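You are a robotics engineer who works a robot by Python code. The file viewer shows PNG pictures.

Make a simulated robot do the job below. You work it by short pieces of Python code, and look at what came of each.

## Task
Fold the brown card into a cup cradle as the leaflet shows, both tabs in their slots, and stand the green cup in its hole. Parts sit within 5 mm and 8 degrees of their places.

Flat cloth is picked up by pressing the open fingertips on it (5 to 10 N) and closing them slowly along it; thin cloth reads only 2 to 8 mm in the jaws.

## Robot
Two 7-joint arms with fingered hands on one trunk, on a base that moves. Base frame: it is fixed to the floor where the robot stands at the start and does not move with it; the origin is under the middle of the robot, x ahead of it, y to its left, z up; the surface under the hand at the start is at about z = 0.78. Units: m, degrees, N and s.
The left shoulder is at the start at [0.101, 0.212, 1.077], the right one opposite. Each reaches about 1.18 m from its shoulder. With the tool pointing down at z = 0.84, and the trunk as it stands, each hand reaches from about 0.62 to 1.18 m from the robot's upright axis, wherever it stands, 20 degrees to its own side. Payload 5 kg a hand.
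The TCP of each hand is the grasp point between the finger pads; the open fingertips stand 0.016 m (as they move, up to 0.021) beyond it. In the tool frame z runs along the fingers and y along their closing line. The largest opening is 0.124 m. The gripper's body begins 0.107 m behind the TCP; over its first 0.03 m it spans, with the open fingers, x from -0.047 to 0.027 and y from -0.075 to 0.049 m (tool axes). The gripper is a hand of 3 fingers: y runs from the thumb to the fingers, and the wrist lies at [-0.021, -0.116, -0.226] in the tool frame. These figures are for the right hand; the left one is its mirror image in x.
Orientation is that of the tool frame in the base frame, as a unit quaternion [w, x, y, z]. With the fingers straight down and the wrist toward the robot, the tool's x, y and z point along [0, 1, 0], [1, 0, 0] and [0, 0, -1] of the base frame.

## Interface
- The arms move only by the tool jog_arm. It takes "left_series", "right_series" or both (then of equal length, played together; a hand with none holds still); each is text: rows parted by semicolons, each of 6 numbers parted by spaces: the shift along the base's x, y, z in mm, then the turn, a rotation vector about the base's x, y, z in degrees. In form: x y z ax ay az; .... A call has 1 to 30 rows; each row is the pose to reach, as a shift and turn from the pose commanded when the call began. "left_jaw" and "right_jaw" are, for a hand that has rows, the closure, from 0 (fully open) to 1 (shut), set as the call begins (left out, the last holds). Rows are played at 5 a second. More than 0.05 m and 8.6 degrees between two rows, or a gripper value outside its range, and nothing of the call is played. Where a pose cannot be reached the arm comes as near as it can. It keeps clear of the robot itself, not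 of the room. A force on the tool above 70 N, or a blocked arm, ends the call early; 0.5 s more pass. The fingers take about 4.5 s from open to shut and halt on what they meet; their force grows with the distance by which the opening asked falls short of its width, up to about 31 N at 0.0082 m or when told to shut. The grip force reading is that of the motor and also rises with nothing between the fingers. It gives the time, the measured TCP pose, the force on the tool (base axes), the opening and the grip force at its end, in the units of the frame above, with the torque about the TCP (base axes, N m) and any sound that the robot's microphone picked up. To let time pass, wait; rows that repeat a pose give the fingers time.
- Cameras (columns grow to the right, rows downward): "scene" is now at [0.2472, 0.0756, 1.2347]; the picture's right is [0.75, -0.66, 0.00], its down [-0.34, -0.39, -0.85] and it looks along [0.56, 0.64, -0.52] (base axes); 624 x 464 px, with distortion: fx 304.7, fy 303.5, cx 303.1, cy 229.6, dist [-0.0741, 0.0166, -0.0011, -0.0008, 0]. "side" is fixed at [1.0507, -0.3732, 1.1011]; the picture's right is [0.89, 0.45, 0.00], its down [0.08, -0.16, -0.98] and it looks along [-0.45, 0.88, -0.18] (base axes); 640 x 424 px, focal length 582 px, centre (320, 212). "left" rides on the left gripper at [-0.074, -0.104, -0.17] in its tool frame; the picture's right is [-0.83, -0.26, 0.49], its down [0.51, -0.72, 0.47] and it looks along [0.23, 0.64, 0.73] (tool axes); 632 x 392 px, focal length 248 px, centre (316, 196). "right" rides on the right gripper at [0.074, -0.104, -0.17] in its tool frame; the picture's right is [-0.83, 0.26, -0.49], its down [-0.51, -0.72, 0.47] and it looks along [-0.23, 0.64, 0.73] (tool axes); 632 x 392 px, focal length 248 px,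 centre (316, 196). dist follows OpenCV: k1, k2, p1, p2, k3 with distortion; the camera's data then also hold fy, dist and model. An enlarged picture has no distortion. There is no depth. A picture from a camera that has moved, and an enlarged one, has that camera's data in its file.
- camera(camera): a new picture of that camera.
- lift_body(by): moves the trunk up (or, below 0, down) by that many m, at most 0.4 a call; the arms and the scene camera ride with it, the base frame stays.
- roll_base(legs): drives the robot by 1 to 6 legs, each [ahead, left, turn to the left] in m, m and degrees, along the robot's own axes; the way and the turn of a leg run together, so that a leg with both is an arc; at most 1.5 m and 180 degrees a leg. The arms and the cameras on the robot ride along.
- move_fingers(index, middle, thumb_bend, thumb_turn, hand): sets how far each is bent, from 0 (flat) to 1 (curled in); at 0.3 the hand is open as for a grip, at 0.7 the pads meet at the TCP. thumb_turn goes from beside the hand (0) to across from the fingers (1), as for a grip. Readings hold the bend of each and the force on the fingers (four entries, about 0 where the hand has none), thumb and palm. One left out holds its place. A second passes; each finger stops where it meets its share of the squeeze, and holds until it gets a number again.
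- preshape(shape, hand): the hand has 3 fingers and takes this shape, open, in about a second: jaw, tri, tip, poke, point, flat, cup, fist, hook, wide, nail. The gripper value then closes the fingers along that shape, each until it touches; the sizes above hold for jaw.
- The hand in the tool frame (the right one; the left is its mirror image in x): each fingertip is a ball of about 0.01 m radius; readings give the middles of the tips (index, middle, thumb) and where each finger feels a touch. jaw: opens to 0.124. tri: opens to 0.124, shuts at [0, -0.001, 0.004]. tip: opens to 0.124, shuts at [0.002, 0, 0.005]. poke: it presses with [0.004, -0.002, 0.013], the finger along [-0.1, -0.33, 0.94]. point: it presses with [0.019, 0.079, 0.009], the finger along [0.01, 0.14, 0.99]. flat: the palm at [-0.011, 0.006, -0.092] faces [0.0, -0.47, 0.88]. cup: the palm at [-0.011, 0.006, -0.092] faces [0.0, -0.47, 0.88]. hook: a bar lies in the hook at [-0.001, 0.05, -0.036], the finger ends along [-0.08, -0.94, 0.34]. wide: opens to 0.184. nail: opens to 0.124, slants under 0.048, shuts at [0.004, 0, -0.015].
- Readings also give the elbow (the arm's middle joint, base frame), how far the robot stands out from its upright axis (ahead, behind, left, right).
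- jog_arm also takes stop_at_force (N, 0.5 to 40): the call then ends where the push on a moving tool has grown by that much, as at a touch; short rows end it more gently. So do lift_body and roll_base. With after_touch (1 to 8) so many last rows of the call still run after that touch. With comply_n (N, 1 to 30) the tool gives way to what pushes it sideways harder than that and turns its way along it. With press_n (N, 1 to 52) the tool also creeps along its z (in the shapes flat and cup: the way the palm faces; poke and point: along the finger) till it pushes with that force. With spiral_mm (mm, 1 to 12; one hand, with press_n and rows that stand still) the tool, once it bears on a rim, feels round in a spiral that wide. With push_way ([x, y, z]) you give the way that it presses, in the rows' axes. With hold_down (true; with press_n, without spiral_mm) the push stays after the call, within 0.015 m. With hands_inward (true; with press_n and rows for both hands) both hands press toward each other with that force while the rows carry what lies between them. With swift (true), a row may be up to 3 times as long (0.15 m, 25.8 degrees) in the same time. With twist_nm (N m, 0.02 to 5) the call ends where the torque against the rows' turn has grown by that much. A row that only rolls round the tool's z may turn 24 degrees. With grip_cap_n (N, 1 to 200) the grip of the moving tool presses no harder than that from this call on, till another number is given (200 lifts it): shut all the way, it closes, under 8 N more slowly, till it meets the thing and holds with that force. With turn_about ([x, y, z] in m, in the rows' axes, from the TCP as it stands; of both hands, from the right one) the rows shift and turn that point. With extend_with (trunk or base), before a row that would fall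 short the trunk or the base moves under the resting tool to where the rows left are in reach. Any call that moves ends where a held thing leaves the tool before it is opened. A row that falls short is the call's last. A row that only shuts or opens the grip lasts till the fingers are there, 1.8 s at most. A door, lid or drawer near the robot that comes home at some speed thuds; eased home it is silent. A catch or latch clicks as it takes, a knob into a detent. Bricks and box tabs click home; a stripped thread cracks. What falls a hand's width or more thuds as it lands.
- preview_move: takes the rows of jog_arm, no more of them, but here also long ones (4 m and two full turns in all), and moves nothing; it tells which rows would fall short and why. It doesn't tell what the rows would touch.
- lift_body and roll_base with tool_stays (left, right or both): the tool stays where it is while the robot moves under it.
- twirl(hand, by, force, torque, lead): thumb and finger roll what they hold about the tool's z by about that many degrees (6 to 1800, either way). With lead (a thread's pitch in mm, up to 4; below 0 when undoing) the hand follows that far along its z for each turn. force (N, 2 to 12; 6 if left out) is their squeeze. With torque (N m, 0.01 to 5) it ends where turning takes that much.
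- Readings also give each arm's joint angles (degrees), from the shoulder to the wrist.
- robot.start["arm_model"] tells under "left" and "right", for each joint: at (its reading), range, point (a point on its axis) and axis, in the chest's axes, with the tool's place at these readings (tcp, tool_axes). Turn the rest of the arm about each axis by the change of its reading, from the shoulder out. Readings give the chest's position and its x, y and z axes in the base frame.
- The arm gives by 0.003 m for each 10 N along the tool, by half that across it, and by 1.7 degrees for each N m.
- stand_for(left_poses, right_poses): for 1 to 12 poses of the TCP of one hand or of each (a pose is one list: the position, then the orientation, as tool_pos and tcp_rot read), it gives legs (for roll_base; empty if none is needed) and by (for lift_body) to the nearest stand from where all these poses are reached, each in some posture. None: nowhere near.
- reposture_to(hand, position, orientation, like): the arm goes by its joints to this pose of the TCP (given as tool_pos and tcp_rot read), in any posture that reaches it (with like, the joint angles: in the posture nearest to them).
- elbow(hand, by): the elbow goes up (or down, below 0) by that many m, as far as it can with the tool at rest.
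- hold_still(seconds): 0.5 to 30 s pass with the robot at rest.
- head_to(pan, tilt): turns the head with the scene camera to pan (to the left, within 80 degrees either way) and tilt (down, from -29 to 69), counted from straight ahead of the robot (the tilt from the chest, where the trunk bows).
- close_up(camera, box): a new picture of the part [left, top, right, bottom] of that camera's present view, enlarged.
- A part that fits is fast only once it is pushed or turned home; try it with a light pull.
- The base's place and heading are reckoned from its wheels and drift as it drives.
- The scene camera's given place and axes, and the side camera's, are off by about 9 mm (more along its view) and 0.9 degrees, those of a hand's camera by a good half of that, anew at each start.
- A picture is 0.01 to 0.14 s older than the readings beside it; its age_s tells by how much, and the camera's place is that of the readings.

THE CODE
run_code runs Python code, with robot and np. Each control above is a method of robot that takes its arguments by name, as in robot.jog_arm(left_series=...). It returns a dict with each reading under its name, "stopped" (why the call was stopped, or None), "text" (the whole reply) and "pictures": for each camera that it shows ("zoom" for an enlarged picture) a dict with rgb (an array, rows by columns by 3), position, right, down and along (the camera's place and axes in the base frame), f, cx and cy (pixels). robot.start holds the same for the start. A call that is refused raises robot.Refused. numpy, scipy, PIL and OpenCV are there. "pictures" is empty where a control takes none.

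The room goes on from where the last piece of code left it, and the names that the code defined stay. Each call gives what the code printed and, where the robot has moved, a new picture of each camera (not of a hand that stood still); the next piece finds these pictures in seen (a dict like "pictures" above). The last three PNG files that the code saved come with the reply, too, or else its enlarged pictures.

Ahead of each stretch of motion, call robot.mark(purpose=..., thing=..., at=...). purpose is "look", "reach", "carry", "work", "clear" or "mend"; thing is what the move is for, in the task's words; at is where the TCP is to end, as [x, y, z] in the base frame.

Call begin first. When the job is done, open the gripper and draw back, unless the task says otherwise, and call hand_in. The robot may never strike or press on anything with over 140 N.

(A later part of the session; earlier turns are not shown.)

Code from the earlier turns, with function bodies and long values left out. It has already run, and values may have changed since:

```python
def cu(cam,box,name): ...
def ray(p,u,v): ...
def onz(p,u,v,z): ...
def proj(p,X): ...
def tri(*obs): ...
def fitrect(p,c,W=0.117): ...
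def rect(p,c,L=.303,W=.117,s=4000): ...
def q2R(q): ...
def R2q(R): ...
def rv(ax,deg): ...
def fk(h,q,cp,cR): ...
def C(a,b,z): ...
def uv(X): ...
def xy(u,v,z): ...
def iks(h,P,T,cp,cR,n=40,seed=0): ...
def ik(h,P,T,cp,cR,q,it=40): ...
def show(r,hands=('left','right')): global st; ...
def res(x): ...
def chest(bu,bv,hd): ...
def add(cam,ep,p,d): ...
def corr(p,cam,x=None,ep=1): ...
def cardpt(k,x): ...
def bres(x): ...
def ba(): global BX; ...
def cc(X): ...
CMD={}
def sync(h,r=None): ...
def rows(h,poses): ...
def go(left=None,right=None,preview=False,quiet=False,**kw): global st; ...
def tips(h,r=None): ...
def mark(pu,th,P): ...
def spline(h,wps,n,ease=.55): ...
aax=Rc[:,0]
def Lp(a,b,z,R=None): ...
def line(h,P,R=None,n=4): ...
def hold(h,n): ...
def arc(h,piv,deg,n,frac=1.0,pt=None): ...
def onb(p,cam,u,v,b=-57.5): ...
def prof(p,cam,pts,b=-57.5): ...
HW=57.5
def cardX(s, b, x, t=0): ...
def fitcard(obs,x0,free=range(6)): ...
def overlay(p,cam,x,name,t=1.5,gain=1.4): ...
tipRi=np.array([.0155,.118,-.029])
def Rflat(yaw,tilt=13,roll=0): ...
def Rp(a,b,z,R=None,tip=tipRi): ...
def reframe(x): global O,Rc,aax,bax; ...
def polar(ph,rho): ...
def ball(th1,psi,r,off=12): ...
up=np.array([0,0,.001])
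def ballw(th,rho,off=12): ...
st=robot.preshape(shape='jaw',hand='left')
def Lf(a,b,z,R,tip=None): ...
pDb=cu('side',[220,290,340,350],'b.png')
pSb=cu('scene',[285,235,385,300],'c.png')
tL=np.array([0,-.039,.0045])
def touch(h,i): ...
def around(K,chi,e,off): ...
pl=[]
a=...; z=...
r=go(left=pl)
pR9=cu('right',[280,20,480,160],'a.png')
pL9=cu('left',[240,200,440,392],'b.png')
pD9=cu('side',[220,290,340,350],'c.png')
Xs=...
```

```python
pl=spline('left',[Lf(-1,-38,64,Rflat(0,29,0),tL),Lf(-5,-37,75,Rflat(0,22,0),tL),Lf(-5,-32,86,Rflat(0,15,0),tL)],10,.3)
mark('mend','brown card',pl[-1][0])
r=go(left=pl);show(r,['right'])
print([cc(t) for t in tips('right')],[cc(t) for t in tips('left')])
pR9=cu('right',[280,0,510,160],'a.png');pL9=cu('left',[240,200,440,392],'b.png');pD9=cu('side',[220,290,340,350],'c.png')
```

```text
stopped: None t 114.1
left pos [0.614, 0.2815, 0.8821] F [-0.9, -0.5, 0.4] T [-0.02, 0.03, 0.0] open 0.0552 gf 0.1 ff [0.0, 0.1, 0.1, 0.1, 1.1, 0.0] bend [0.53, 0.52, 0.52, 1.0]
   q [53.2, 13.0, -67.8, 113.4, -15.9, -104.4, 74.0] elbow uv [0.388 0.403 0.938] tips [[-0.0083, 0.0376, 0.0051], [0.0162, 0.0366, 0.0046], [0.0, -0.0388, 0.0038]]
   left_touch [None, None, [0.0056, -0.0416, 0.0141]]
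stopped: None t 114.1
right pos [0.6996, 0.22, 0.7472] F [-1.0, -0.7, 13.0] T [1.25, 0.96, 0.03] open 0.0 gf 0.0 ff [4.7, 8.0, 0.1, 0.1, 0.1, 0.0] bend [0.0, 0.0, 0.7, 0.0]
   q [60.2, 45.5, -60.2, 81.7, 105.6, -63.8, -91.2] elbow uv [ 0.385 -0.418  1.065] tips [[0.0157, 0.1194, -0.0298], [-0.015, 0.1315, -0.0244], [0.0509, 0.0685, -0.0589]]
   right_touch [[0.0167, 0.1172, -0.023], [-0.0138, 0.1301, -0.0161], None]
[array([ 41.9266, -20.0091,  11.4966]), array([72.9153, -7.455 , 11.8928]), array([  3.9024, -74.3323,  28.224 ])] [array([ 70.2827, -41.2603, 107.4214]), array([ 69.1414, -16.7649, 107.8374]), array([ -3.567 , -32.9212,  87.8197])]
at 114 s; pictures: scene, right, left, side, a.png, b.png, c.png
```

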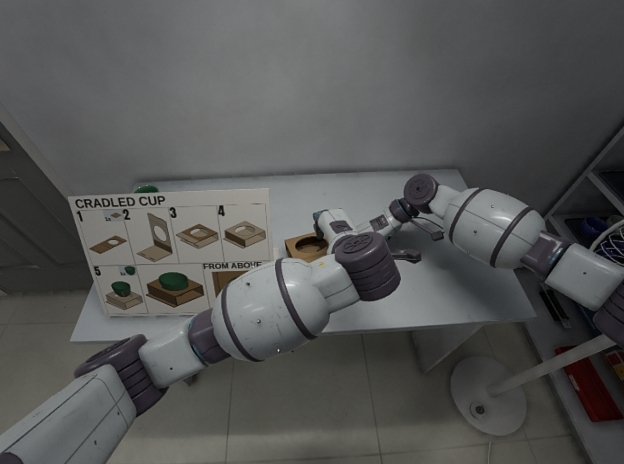

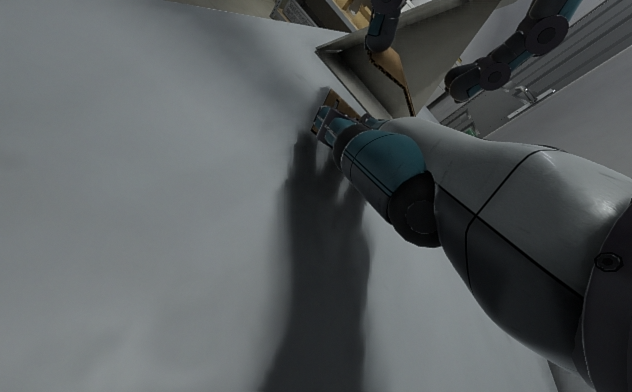

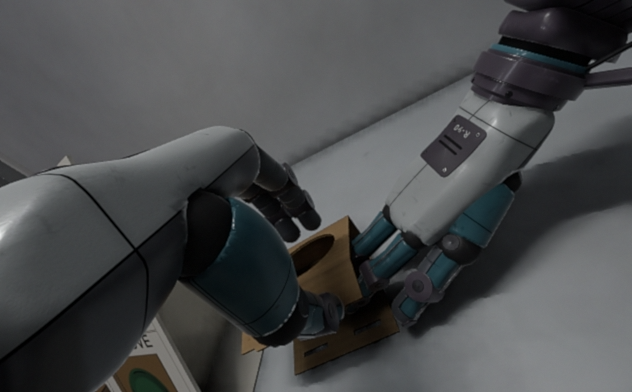

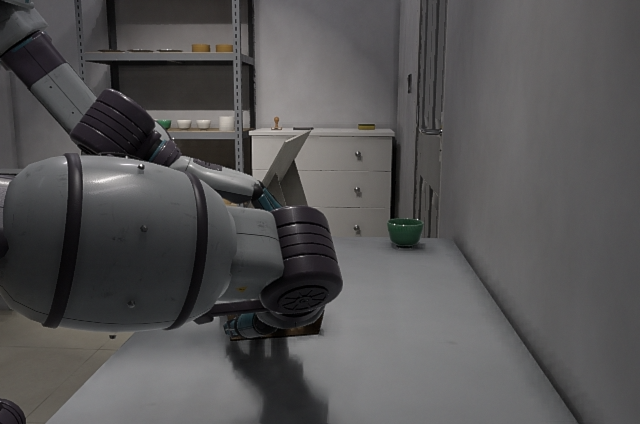

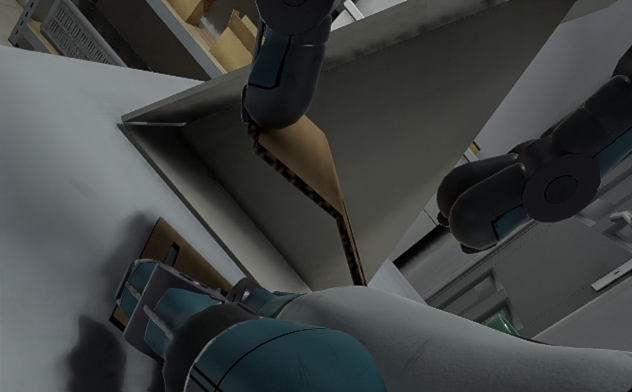

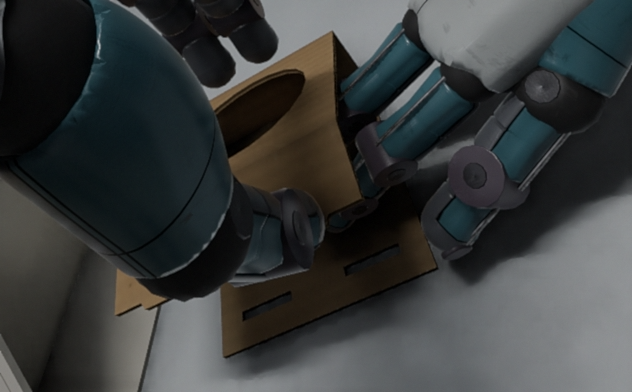

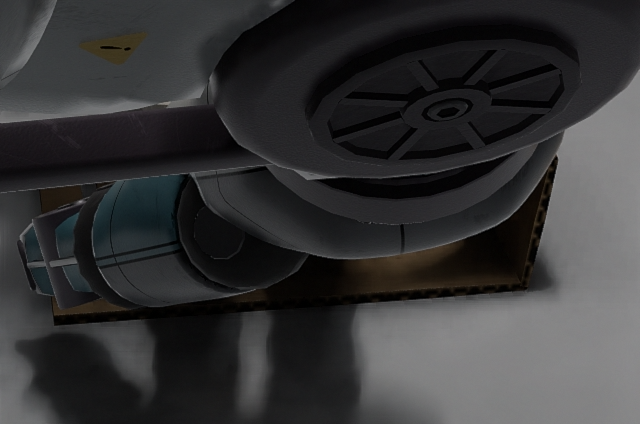

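```python
prof(pR9,'right',[(358,282),(341,218),(255,148)])
prof(pD9,'side',[(54,321),(525,285),(552,164)])
print(touch('left',2))
```

```text
pts [[51.3, 71.2], [30.8, 80.2], [-3.5, 75.9]]
len [22.4 34.6] ang [ 156.2 -172.9]
pts [[-0.7, 2.5], [123.2, 2.5], [130.4, 35.8]]
len [123.9  34. ] ang [ 0.  77.7]
[ -3.449  -27.2302  77.1949]
at 114 s; pictures: none, as the robot has not moved
```

```python
tL2=np.array([0,-.0285,.0045])
pl=[]
for t in np.arange(1,11)/10:
    tt=tL+(tL2-tL)*np.clip((t-.1)/.6,0,1)
    pl.append(Lf(-5+2*t,-32+28*t,86+1*t,Rflat(0,15-7*t,0),tt))
mark('mend','brown card',pl[-1][0])
r=go(left=pl,left_jaw=.725)
print([cc(t) for t in tips('left')])
if st.get('left_touch'): print(touch('left',2))
pR9=cu('right',[280,0,510,160],'a.png');pL9=cu('left',[240,160,440,392],'b.png');pD9=cu('side',[220,290,340,350],'c.png')
```

```text
stopped: None t 117.2
left pos [0.5916, 0.3, 0.878] F [-1.1, -1.0, 0.5] T [0.0, 0.0, 0.02] open 0.0324 gf 0.1 ff [0.1, 0.1, 0.1, 0.0, 1.4, 0.0] bend [0.59, 0.59, 0.59, 1.0]
   q [51.7, 15.5, -63.5, 116.2, -8.7, -105.5, 72.2] elbow uv [0.378 0.422 0.933] tips [[-0.0085, 0.0268, 0.0048], [0.0156, 0.0255, 0.0051], [0.0, -0.0277, 0.0036]]
   left_touch [None, None, [0.0048, -0.0288, 0.015]]
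[array([ 53.5498, -13.0798,  97.5367]), array([52.2594, 11.0176, 97.0432]), array([-0.4619, -4.6998, 90.0237])]
[ 0.2613  0.1067 78.5964]
at 117 s; pictures: scene, right, left, side, a.png, b.png, c.png
```

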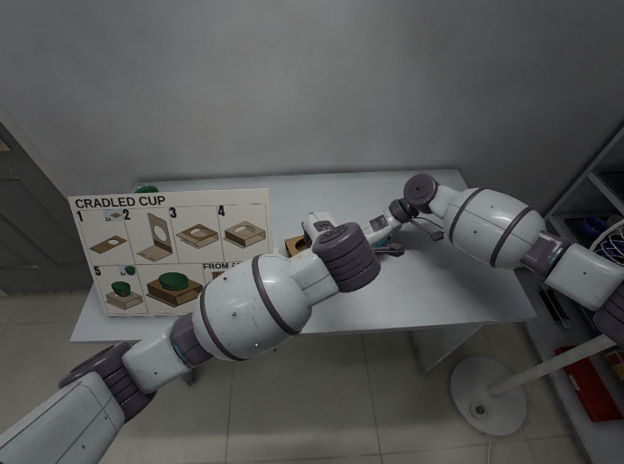

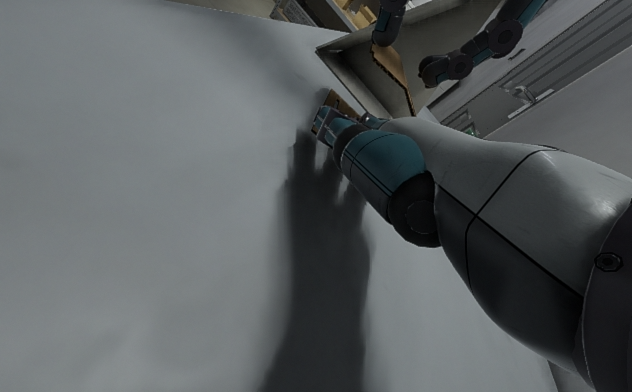

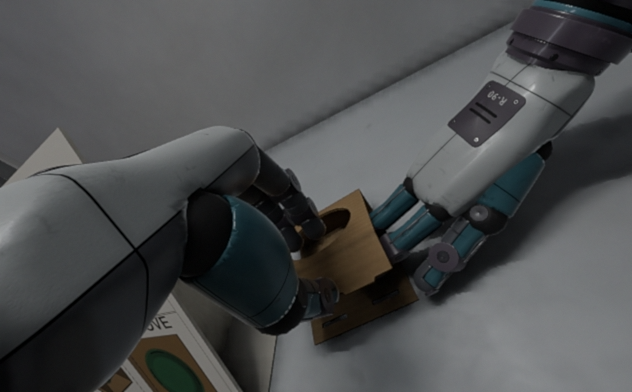

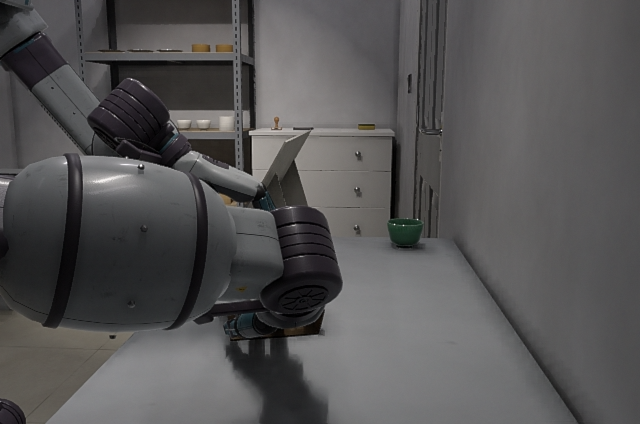

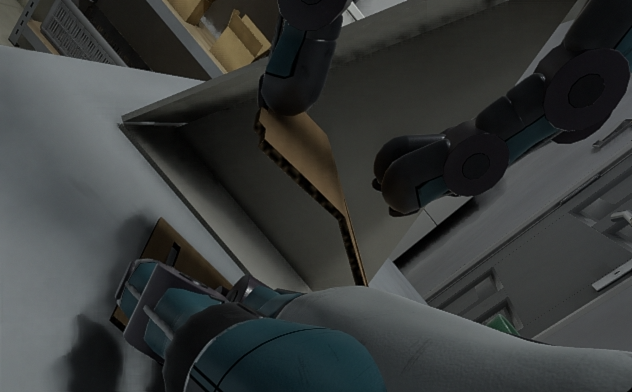

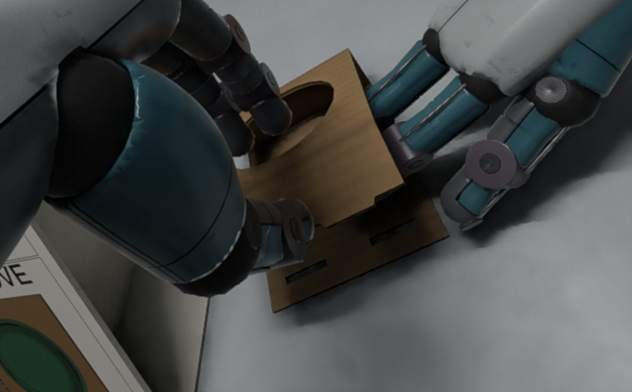

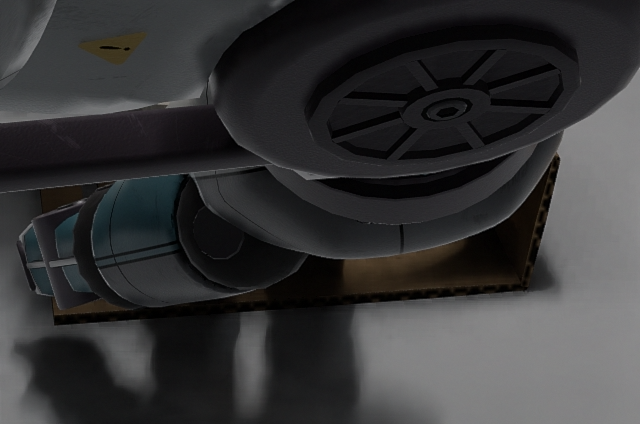

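```python
tL=np.array([0,-.0277,.0036])
def chain(th1,th2,th3):
    t=np.radians([th1,th1+th2,th1+th2+th3])
    c2=np.array([123.7+34.6*np.cos(t[0]),1+34.6*np.sin(t[0])]);K=c2+111.2*np.array([np.cos(t[1]),np.sin(t[1])])
    return K,th1+th2+th3
pl=[]
for t in np.arange(1,12)/11:
    K,chi=chain(76-7*t,80-32*t,31-6*t);a,z=around(K,chi,33.5,1.5)
    pl.append(Lf(a-1,-4,z+10,Rflat(0,8,0),tL))
print(a,z)
mark('mend','brown card',pl[-1][0])
r=go(left=pl)
pR9=cu('right',[380,0,632,160],'a.png');pL9=cu('left',[240,160,440,392],'b.png');pD9=cu('side',[220,290,340,350],'c.png')
```

```text
60.140919450393106 154.18848380036934
stopped: None t 120.7
left pos [0.64, 0.3373, 0.9528] F [0.5, -0.3, -0.5] T [-0.01, -0.01, 0.04] open 0.0322 gf 0.0 ff [0.1, 0.1, 0.0, 0.0, 0.0, 0.0] bend [0.59, 0.59, 0.6, 1.0]
   q [58.0, 14.1, -57.1, 114.4, -2.6, -107.5, 66.5] elbow uv [0.423 0.411 0.969] tips [[-0.0085, 0.0268, 0.0048], [0.0156, 0.0255, 0.0051], [0.0005, -0.0282, 0.0041]]
at 121 s; pictures: scene, right, left, side, a.png, b.png, c.png
```

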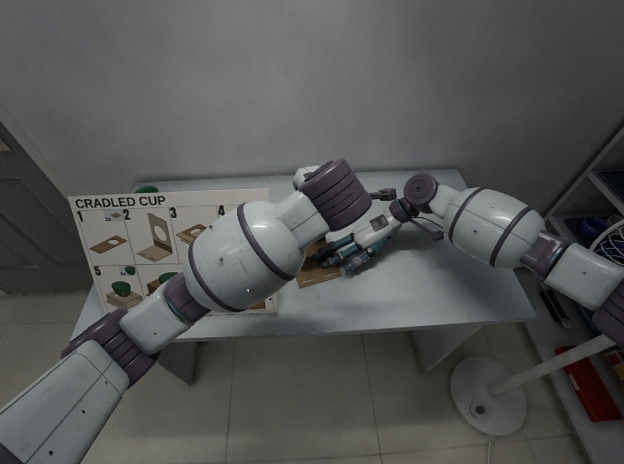

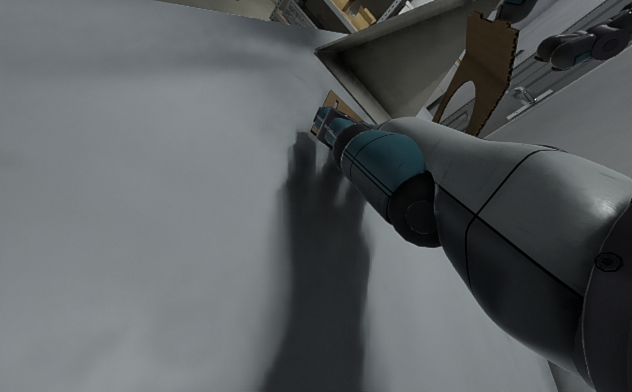

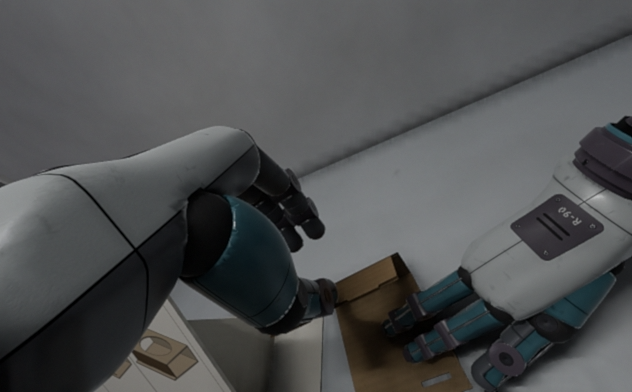

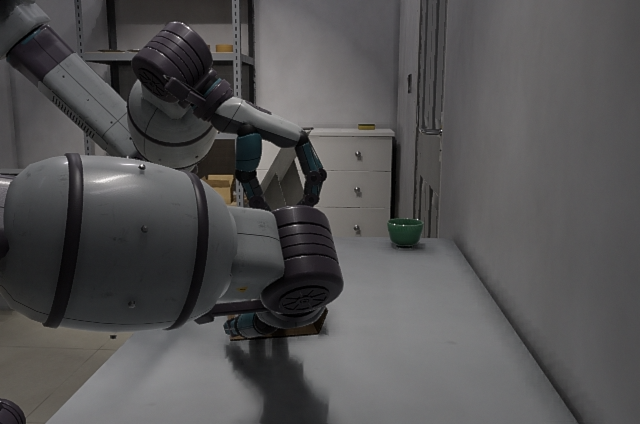

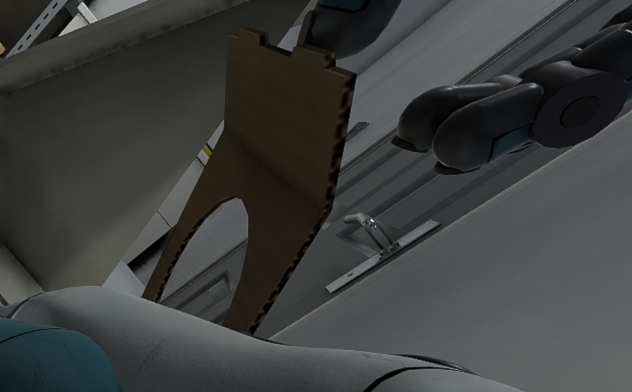

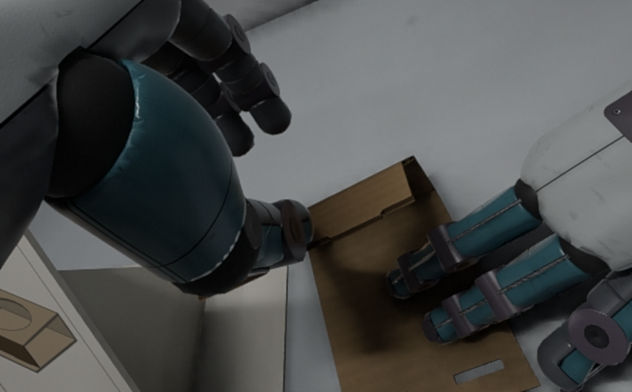

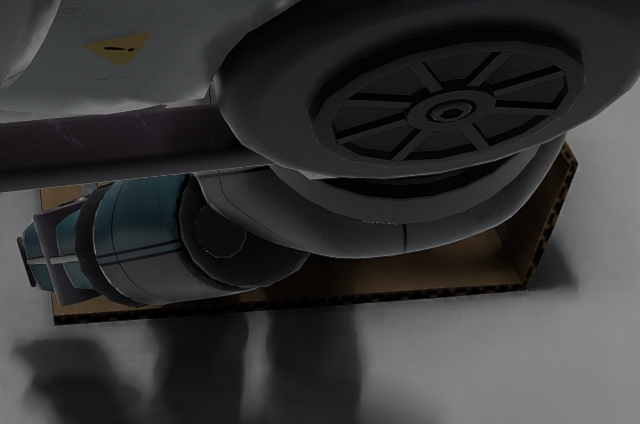

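```python
prof(pR9,'right',[(252,330),(329,210),(352,75)]);prof(pD9,'side',[(54,321),(525,285),(574,163)])
K0=onb(pR9,'right',329,210);E0=onb(pR9,'right',352,75);chi0=np.degrees(np.arctan2(*(E0-K0)[::-1]));print(K0,chi0,cc(tips('left')[2]))
p0=cc(CMD['right'][0]+CMD['right'][1]@tipRi);print(p0)
pr=[Rp(p0[0],p0[1],z,Rflat(90,5.5+k*.6,-7)) for k,z in enumerate((3,8,13,18),1)]
pr+=[Rp(42,b,z,Rflat(90,tl,-7.5)) for b,z,tl in((-24,21,7),(-32,22,5.5),(-40,21,4),(-44,17,3),(-44,12,2.5),(-44,7,1.7),(-44,2,.8),(-44,-1.5,0))]
a,z=around(K0,chi0,21,20);a2,z2=around(K0,chi0,19,16);print(a,z,a2,z2)
pl=spline('left',[Lf(a,-4,z,Rflat(0,6,0),tL),Lf(a2,-4,z2,Rflat(0,5,0),tL)],12)
mark('reach','brown card',pl[-1][0])
r=go(left=pl,right=pr)
print([cc(t) for t in tips('right')],[cc(t) for t in tips('left')])
pR9=cu('right',[380,0,632,160],'a.png');pS9=cu('scene',[285,235,385,300],'b.png');pD9=cu('side',[220,290,340,350],'c.png')
```

```text
pts [[102.5, 97.6], [82.2, 130.9], [53.8, 149.9]]
len [39.  34.1] ang [121.4 146.2]
pts [[-0.7, 2.5], [123.2, 2.5], [136.4, 35.6]]
len [123.9  35.6] ang [ 0.  68.3]
[ 82.1614 130.9041] 146.21845381983783 [ 60.2056  -4.2996 164.3235]
[ 41.5 -19.   -1.5]
75.8274824249903 159.20399983879906 75.26569784764696 154.7672895610528
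stopped: None t 124.5
left pos [0.6522, 0.3476, 0.9423] F [-0.2, 0.5, 0.1] T [-0.02, -0.01, -0.04] open 0.0322 gf 0.1 ff [0.0, 0.0, 0.0, 0.0, 0.1, 0.0] bend [0.59, 0.59, 0.6, 1.0]
   q [58.7, 14.0, -55.5, 111.4, 1.0, -106.2, 65.7] elbow uv [0.427 0.415 0.969] tips [[-0.0085, 0.0268, 0.0048], [0.0156, 0.0255, 0.0051], [0.0005, -0.0282, 0.0041]]
right pos [0.7153, 0.1993, 0.756] F [-0.6, 0.7, 11.8] T [1.16, 0.88, 0.04] open 0.0 gf 0.1 ff [4.2, 7.6, 0.1, 0.0, 0.1, 0.0] bend [0.0, 0.0, 0.7, 0.0]
   q [61.6, 47.6, -60.8, 84.3, 100.6, -63.6, -87.1] elbow uv [ 0.382 -0.429  1.078] tips [[0.0161, 0.1187, -0.0315], [-0.015, 0.1321, -0.0256], [0.0509, 0.0685, -0.0589]]
   right_touch [[0.017, 0.1187, -0.0224], [-0.0147, 0.1324, -0.0183], None]
[array([ 42.807 , -42.7758,  10.8633]), array([ 74.47  , -29.4325,   9.8699]), array([  4.4354, -93.8749,  30.8218])] [array([130.5436, -12.4787, 160.2923]), array([129.2201,  11.6205, 160.029 ]), array([ 75.7532,  -3.5841, 155.2528])]
at 124 s; pictures: scene, right, left, side, a.png, b.png, c.png
```

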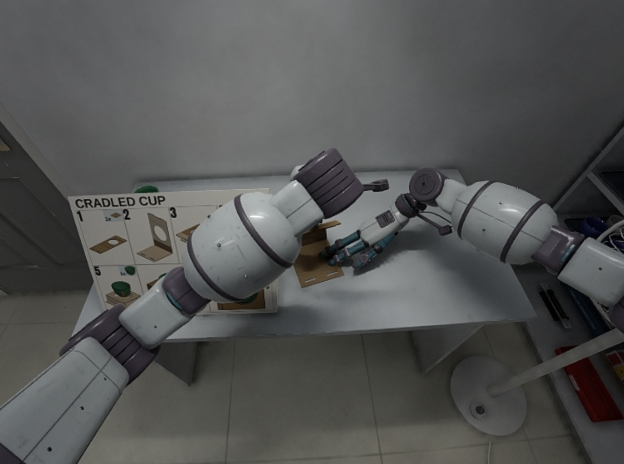

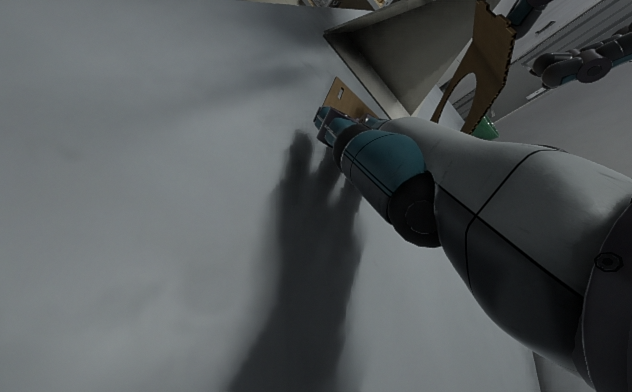

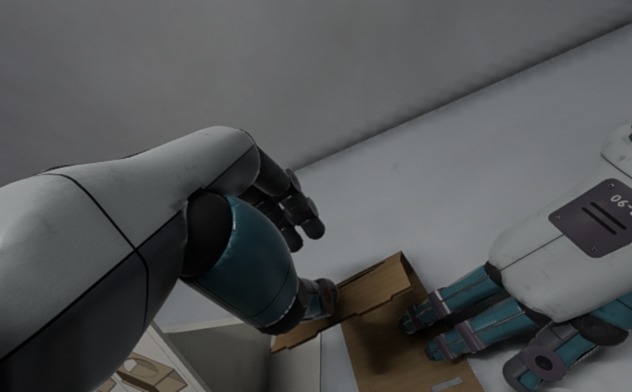

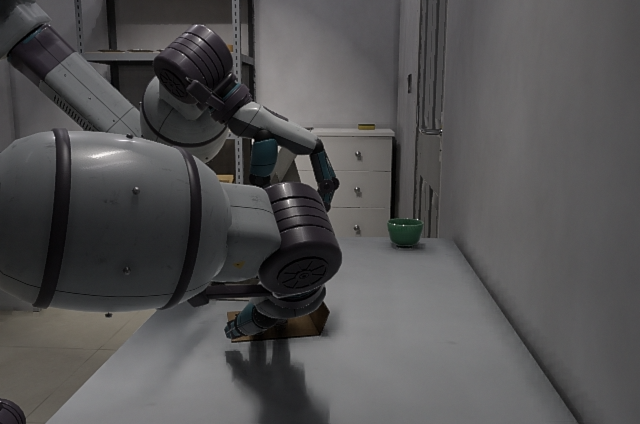

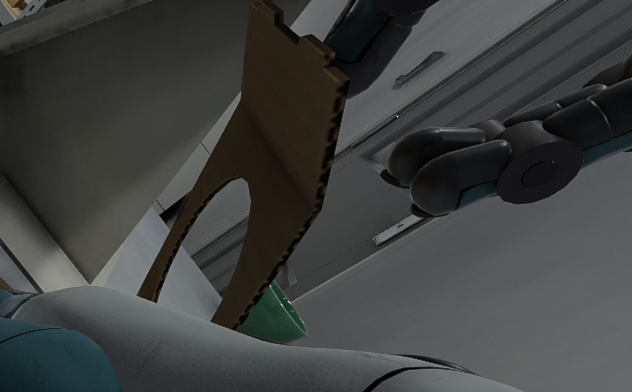

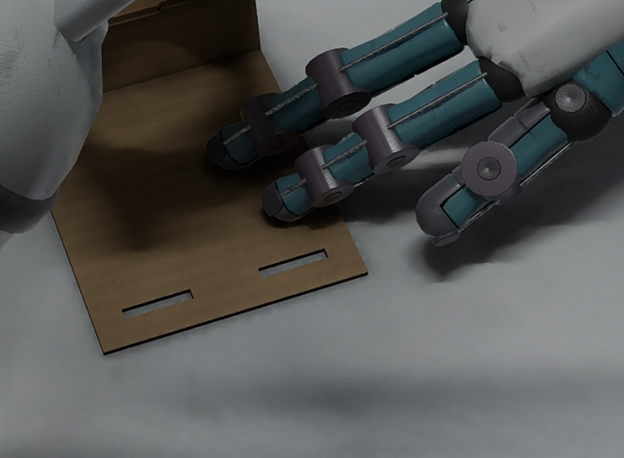

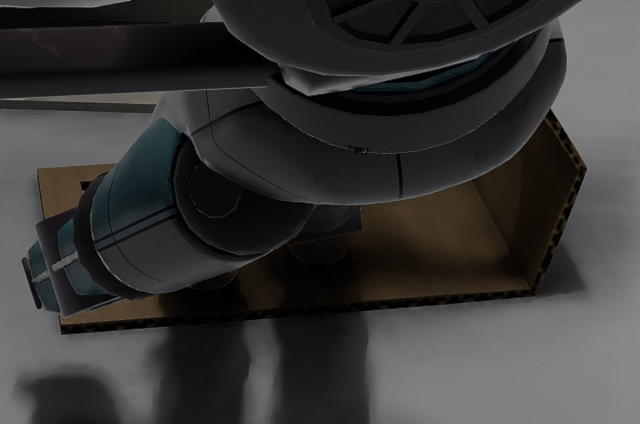

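```python
Xa=fitcard([(pSb,'scene',(0,-HW,1.5),(352.5,280)),(pSb,'scene',(0,HW,1.5),(85.5,357)),(pSb,'scene',(122.5,-HW,1.5),(250,55)),(pDb,'side',(0,-HW,-1.5),(54,325)),(pDb,'side',(123.7,-HW,0),(525,285))],[0,0,0,68,53,25],[0,1,2])
Xb=fitcard([(pS9,'scene',(0,-HW,1.5),(368,271.5)),(pS9,'scene',(0,HW,1.5),(103,352.5)),(pS9,'scene',(122.5,-HW,1.5),(260,49)),(pD9,'side',(0,-HW,-1.5),(61,334)),(pD9,'side',(123.7,-HW,0),(534,291))],[0,0,0,68,53,25],[0,1,2])
print(Xb-Xa)
X=reframe(np.r_[(Xb-Xa)[:3]+[-.4,0,0],68,53,25])
prof(pR9,'right',[(236,325),(319,206),(345,82)])
print(cc(tips('left')[2]),[cc(t) for t in tips('right')])
pl=[]
for t in np.arange(0,14)/13:
    K,chi=chain(68+30*t,53+11*t,25+3*t);a,z=around(K,chi,19+t,14)
    pl.append(Lf(a,-3.6,z,Rflat(0,5-7*t,0),tL))
pl=[Lf(76,-1,156,Rflat(0,5,0),tL)]+pl
print(K,a,z)
mark('work','brown card',pl[-1][0])
r=go(left=pl)
print([cc(t) for t in tips('left')])
if st.get('left_touch'): print(touch('left',2))
pR9=cu('right',[280,0,510,160],'a.png');pL9=cu('left',[240,160,440,392],'b.png');pD9=cu('side',[220,290,340,350],'c.png')
```

```text
card [ 0.4  1.7 -0.6 68.  53.  25. ] res [-0.3  0.3 -0.   0.1 -0.3  0.3  0.5  0.7 -0.1  0.9]
card [ 1.1 -3.2  0.3 68.  53.  25. ] res [-0.4  0.6  0.1  0.1 -0.3  0.5  0.7  1.1  0.1  1.1]
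[ 0.6607 -4.9235  0.9408  0.      0.      0.    ]
pts [[102.1, 95.4], [80.2, 131.5], [53.0, 150.0]]
len [42.2 32.9] ang [121.3 145.8]
[ 75.5211   2.1307 155.2528] [array([ 41.9358, -36.5148,  10.8633]), array([ 73.8136, -23.6931,   9.8699]), array([  2.7303, -86.977 ,  30.8218])]
[13.1271 69.626 ] -9.000103452820516 79.94030994178479
stopped: None t 128.2
left pos [0.5898, 0.292, 0.8664] F [-0.1, 0.2, 0.2] T [-0.01, 0.05, 0.01] open 0.0322 gf 0.2 ff [0.0, 0.1, 0.0, 0.0, 0.7, 0.0] bend [0.59, 0.59, 0.6, 1.0]
   q [50.7, 12.7, -58.3, 113.0, -0.6, -107.7, 69.8] elbow uv [0.374 0.401 0.925] tips [[-0.0085, 0.0268, 0.0048], [0.0156, 0.0255, 0.0051], [0.0005, -0.0282, 0.0041]]
   left_touch [None, None, [-0.0051, -0.0322, 0.0172]]
[array([ 46.3621, -11.7462,  81.0854]), array([45.1   , 12.3575, 80.9858]), array([-8.6022, -2.6609, 82.7805])]
[-12.8326  -8.1567  69.7088]
at 128 s; pictures: scene, left, side, a.png, b.png, c.png
```

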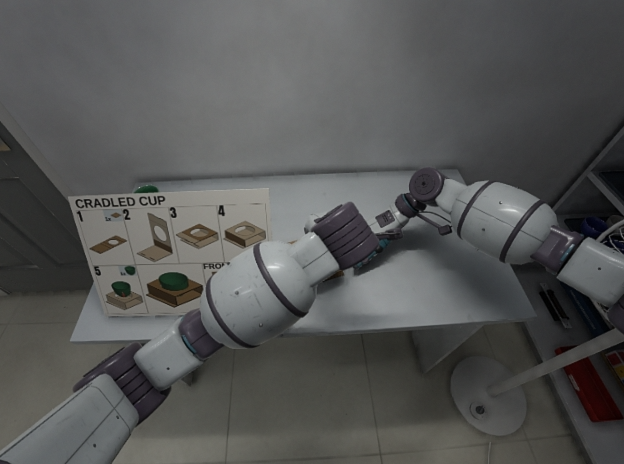

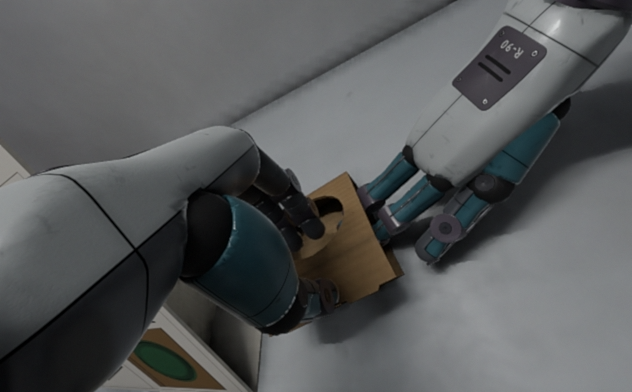

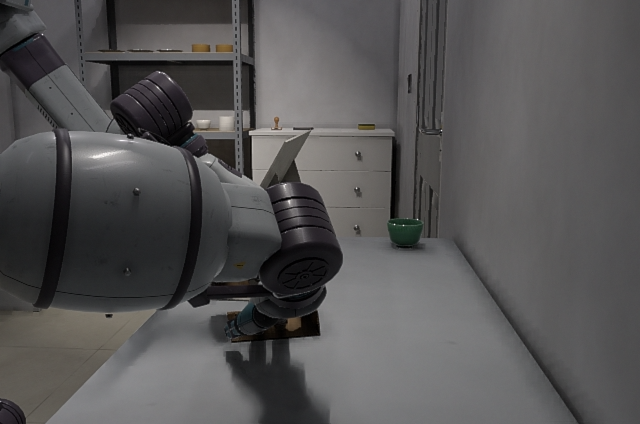

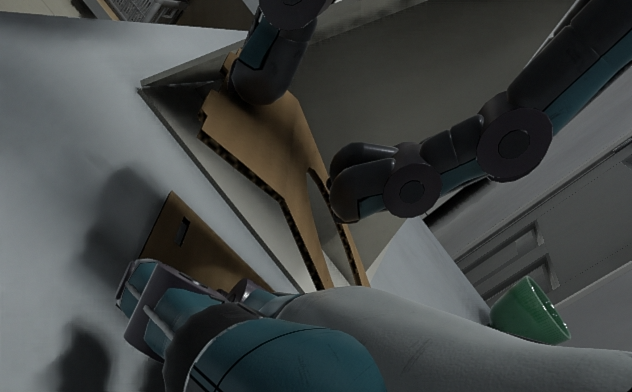

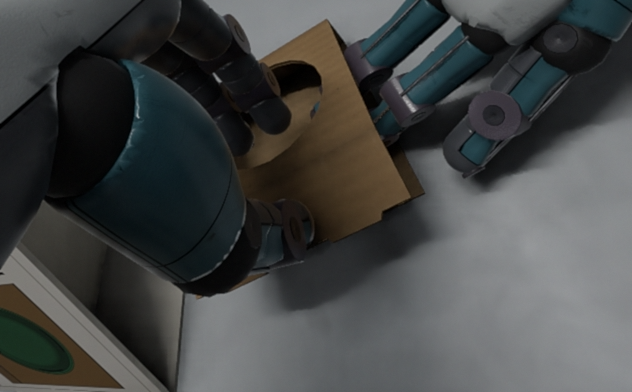

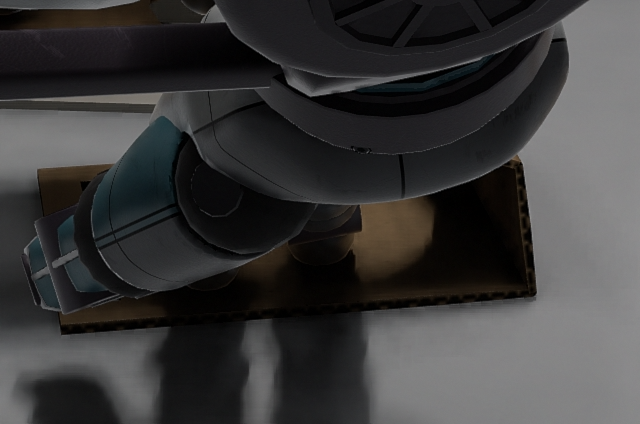

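```python
prof(pR9,'right',[(320,288),(282,201),(200,134)]);prof(pD9,'side',[(61,330),(533,291),(520,168)])
K=onb(pR9,'right',282,201);print(K)
def topframe(P,K,psi):
    p=np.radians(psi);d=np.array([P[0],P[2]])-K
    return np.array([-d@[np.cos(p),np.sin(p)],d@[np.sin(p),-np.cos(p)]])
print([topframe(cc(t),K,161) for t in tips('left')],st['right_finger forces'],st['right_force'])
```

```text
pts [[48.2, 60.3], [15.3, 71.0], [-18.6, 67.1]]
len [34.6 34.1] ang [ 161.9 -173.4]
pts [[-0.4, 2.8], [123.2, 2.7], [119.6, 37.1]]
len [123.6  34.6] ang [-0.1 95.9]
[15.2803 71.0371]
[array([26.117 , 19.6201]), array([24.9561, 19.1151]), array([-26.4046,   3.3282])] [3.6, 12.0, 0.0, 0.0, 0.1, 0.0] [-1.9, 0.1, 12.8]
at 128 s; pictures: none, as the robot has not moved
```

```python
def tf2c(x,z,psi):
    p=np.radians(psi);v=-x*np.array([np.cos(p),np.sin(p)])+z*np.array([np.sin(p),-np.cos(p)])
    return v
v=tf2c(3.5,-19,162);P=CMD['left'][0]+aax*v[0]/1000+up*v[1]
mark('work','brown card',P)
r=go(left=line('left',P,n=7),left_jaw=.755)
print([cc(t) for t in tips('left')],st['right_finger forces'])
print([touch('left',i) for i in range(3) if st['left_touch'][i]])
pR9=cu('right',[280,20,480,150],'a.png');pL9=cu('left',[240,160,440,392],'b.png');pD9=cu('side',[220,290,340,350],'c.png')
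```

```text
stopped: None t 130.1
left pos [0.5882, 0.2892, 0.8474] F [0.1, 1.3, 3.5] T [-0.07, 0.03, 0.05] open 0.029 gf 0.1 ff [0.7, 0.0, 0.0, 0.0, 3.3, 0.0] bend [0.6, 0.6, 0.6, 1.0]
   q [49.9, 13.2, -59.3, 112.0, -1.0, -106.0, 70.9] elbow uv [0.37  0.403 0.923] tips [[-0.009, 0.0247, 0.0051], [0.0162, 0.0254, 0.0045], [0.0004, -0.0245, 0.0033]]
   left_touch [[-0.013, 0.0179, 0.0051], None, [0.0, -0.0193, 0.0103]]
[array([ 41.298 , -13.3172,  61.8173]), array([41.9401, 11.8796, 62.5929]), array([-7.8897, -4.0695, 64.5168])] [4.2, 28.3, 0.0, 0.1, 0.0, 0.0]
[array([ 34.5098, -17.3362,  61.9022]), array([-2.8076, -4.4031, 57.4273])]
at 130 s; pictures: scene, left, side, a.png, b.png, c.png
```

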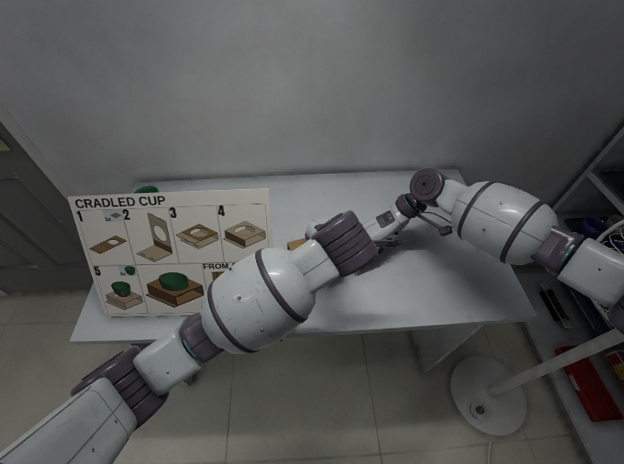

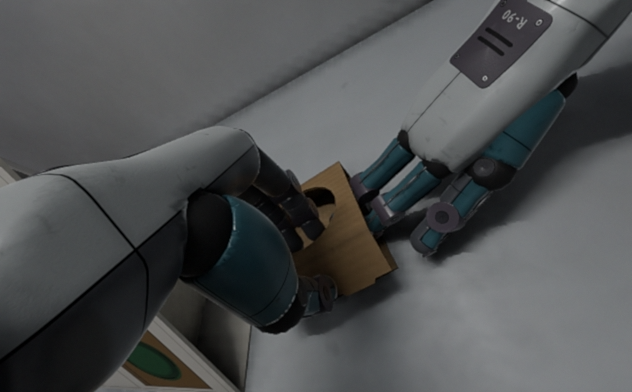

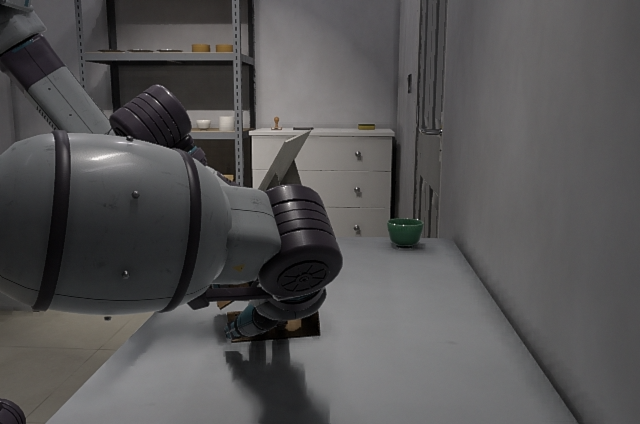

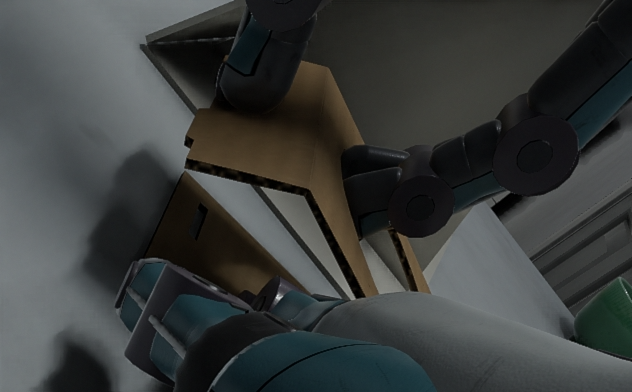

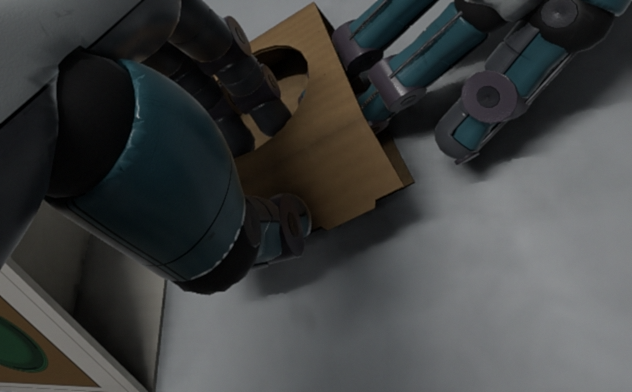

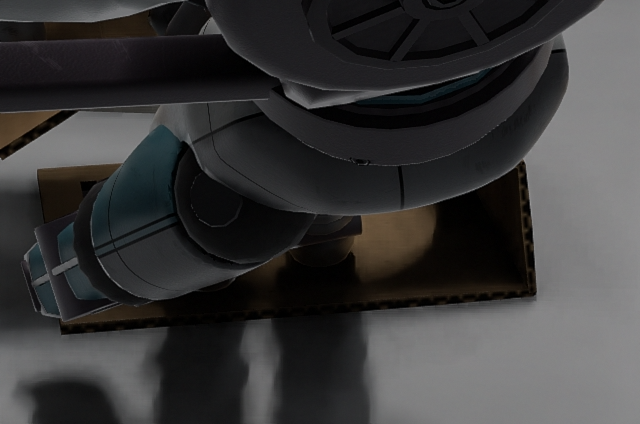

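```python
prof(pR9,'right',[(357,294),(308,193),(186,164)])
K=onb(pR9,'right',308,193);T_=tips('left')
print([topframe(cc(t),K,162) for t in T_])
def pinch_move(F0,F1,tilt0,tilt1,y0,y1,n,b=-3.6):
    out=[]
    for t in np.arange(1,n+1)/n:
        F=np.array(F0)+(np.array(F1)-F0)*t;y=y0+(y1-y0)*min(1,t*n/3)
        out.append(Lf(F[0],b,F[1],Rflat(0,tilt0+(tilt1-tilt0)*t,0),np.array([0,y,.005])))
    return out
F0=cc(CMD['left'][0]+CMD['left'][1]@[0,.0247,.005])[[0,2]];print(F0)
F1=F0+[-1,1.5]
pl=pinch_move(F0,F1,-2,15,.0247,.0222,7)
mark('work','brown card',pl[-1][0])
r=go(left=pl,left_jaw=.797)
print([cc(t) for t in tips('left')],st['right_finger forces'])
print([touch('left',i) for i in range(3) if st['left_touch'][i]])
pR9=cu('right',[280,20,480,150],'a.png');pD9=cu('side',[200,280,340,350],'c.png')
```

```text
pts [[47.9, 57.1], [15.6, 66.7], [-13.9, 49.3]]
len [33.8 34.3] ang [ 163.4 -149.4]
[array([25.9611,  3.274 ]), array([26.3322,  4.2101]), array([-21.6534,  -9.3585])]
[40.7765 57.5608]
stopped: None t 132.2
left pos [0.59, 0.2911, 0.8419] F [0.8, 3.6, 1.0] T [0.0, 0.05, 0.04] open 0.0255 gf 9.0 ff [5.5, 2.3, 0.1, 0.1, 4.6, 0.0] bend [0.62, 0.63, 0.62, 1.0]
   q [49.6, 15.7, -69.0, 113.6, -18.3, -101.8, 76.6] elbow uv [0.362 0.422 0.92 ] tips [[-0.0088, 0.0221, 0.0054], [0.0167, 0.0213, 0.0039], [0.0, -0.0207, 0.003]]
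   left_touch [[-0.0116, 0.0165, 0.002], [0.0176, 0.015, 0.0014], [0.0005, -0.0125, 0.0085]]
[array([ 41.9751, -12.9089,  62.7031]), array([40.8409, 12.5879, 64.0304]), array([ 0.1614, -3.9975, 53.3628])] [3.1, 20.4, 0.1, 0.0, 0.0, 0.0]
[array([ 35.6547, -15.7048,  64.4338]), array([34.0993, 13.4971, 64.7191]), array([ 9.5523, -3.5018, 50.3124])]
at 132 s; pictures: scene, right, left, side, a.png, c.png
```

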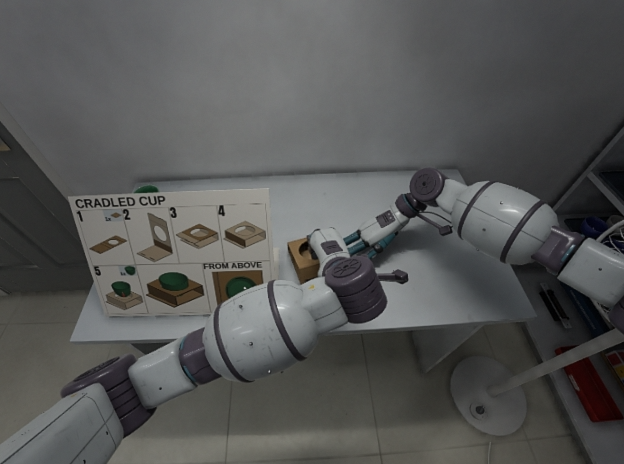

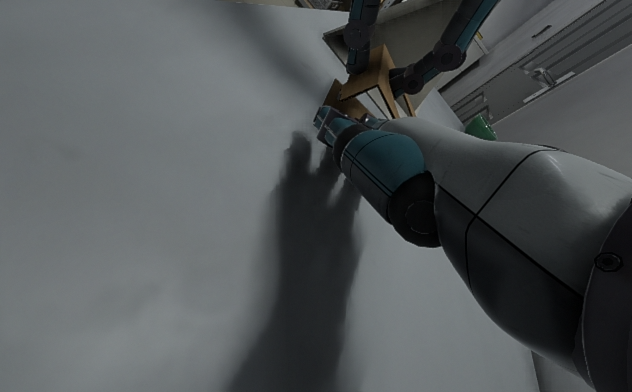

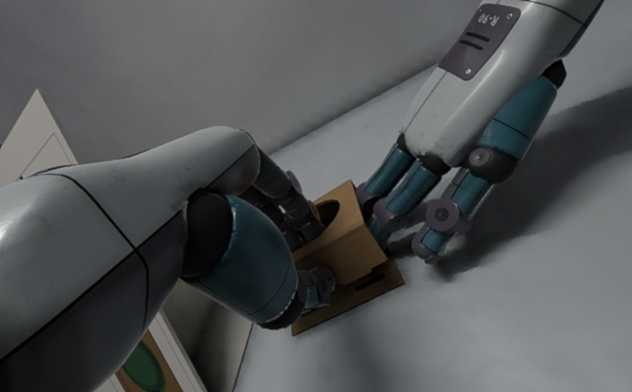

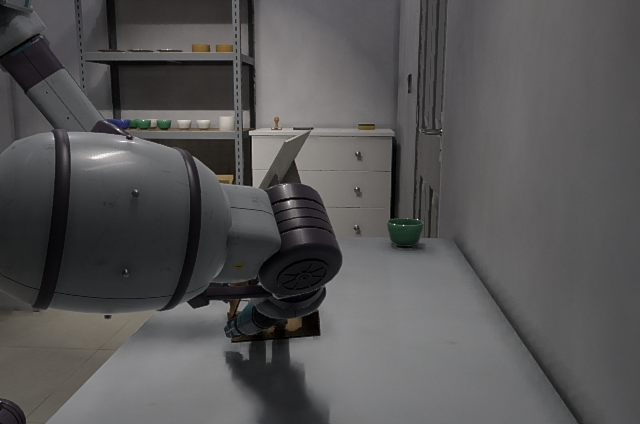

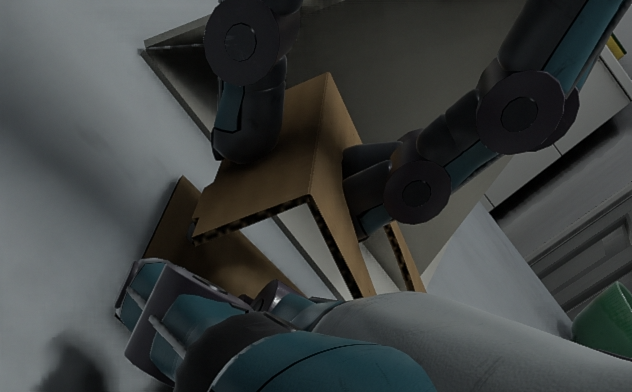

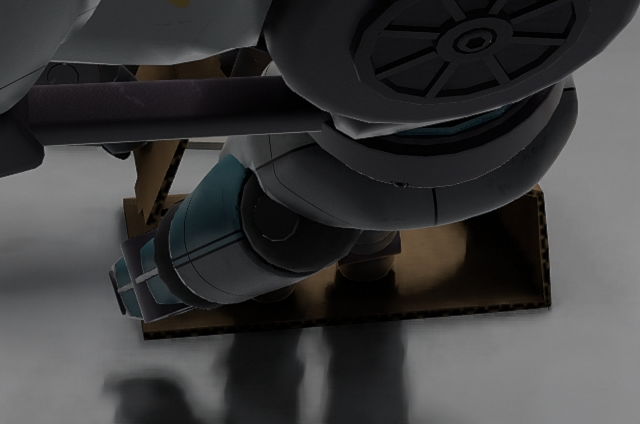

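```python
prof(pR9,'right',[(357,294),(309,199),(194,242)])
F2=F1+[0,1]
pl=pinch_move(F1,F2,15,25.5,.0222,.0195,6,b=-2.8)
mark('work','brown card',pl[-1][0])
r=go(left=pl,left_jaw=.83)
print([cc(t) for t in tips('left')],st['right_finger forces'])
print([touch('left',i) for i in range(3) if st['left_touch'][i]])
pR9=cu('right',[280,20,480,150],'a.png');pD9=cu('side',[200,280,340,350],'c.png');pL9=cu('left',[260,180,440,360],'b.png')
```

```text
pts [[47.9, 59.8], [17.2, 68.3], [3.1, 37.3]]
len [31.8 34.1] ang [ 164.5 -114.5]
stopped: None t 134.1
left pos [0.5906, 0.2933, 0.8392] F [1.0, 0.4, 1.1] T [-0.06, 0.03, -0.01] open 0.0193 gf 1.3 ff [1.1, 1.0, 0.1, 0.0, 1.9, 0.0] bend [0.64, 0.64, 0.64, 1.0]
   q [49.1, 16.6, -74.3, 112.7, -30.3, -100.2, 80.2] elbow uv [0.354 0.427 0.916] tips [[-0.0087, 0.0197, 0.0049], [0.0156, 0.0188, 0.0048], [0.0, -0.0207, 0.003]]
   left_touch [[-0.0119, 0.0144, 0.0001], [0.0195, 0.0125, -0.0003], [0.0002, -0.0117, 0.008]]
[array([ 40.9513, -11.385 ,  63.5164]), array([40.0377, 12.9136, 63.2828]), array([ 3.8754, -2.7297, 47.3322])] [2.6, 18.0, 0.1, 0.1, 0.1, 0.1]
[array([ 34.0806, -14.6087,  65.4585]), array([32.1195, 16.7877, 65.0725]), array([14.1588, -2.5018, 46.8421])]
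at 134 s; pictures: scene, right, left, side, a.png, c.png, b.png
```

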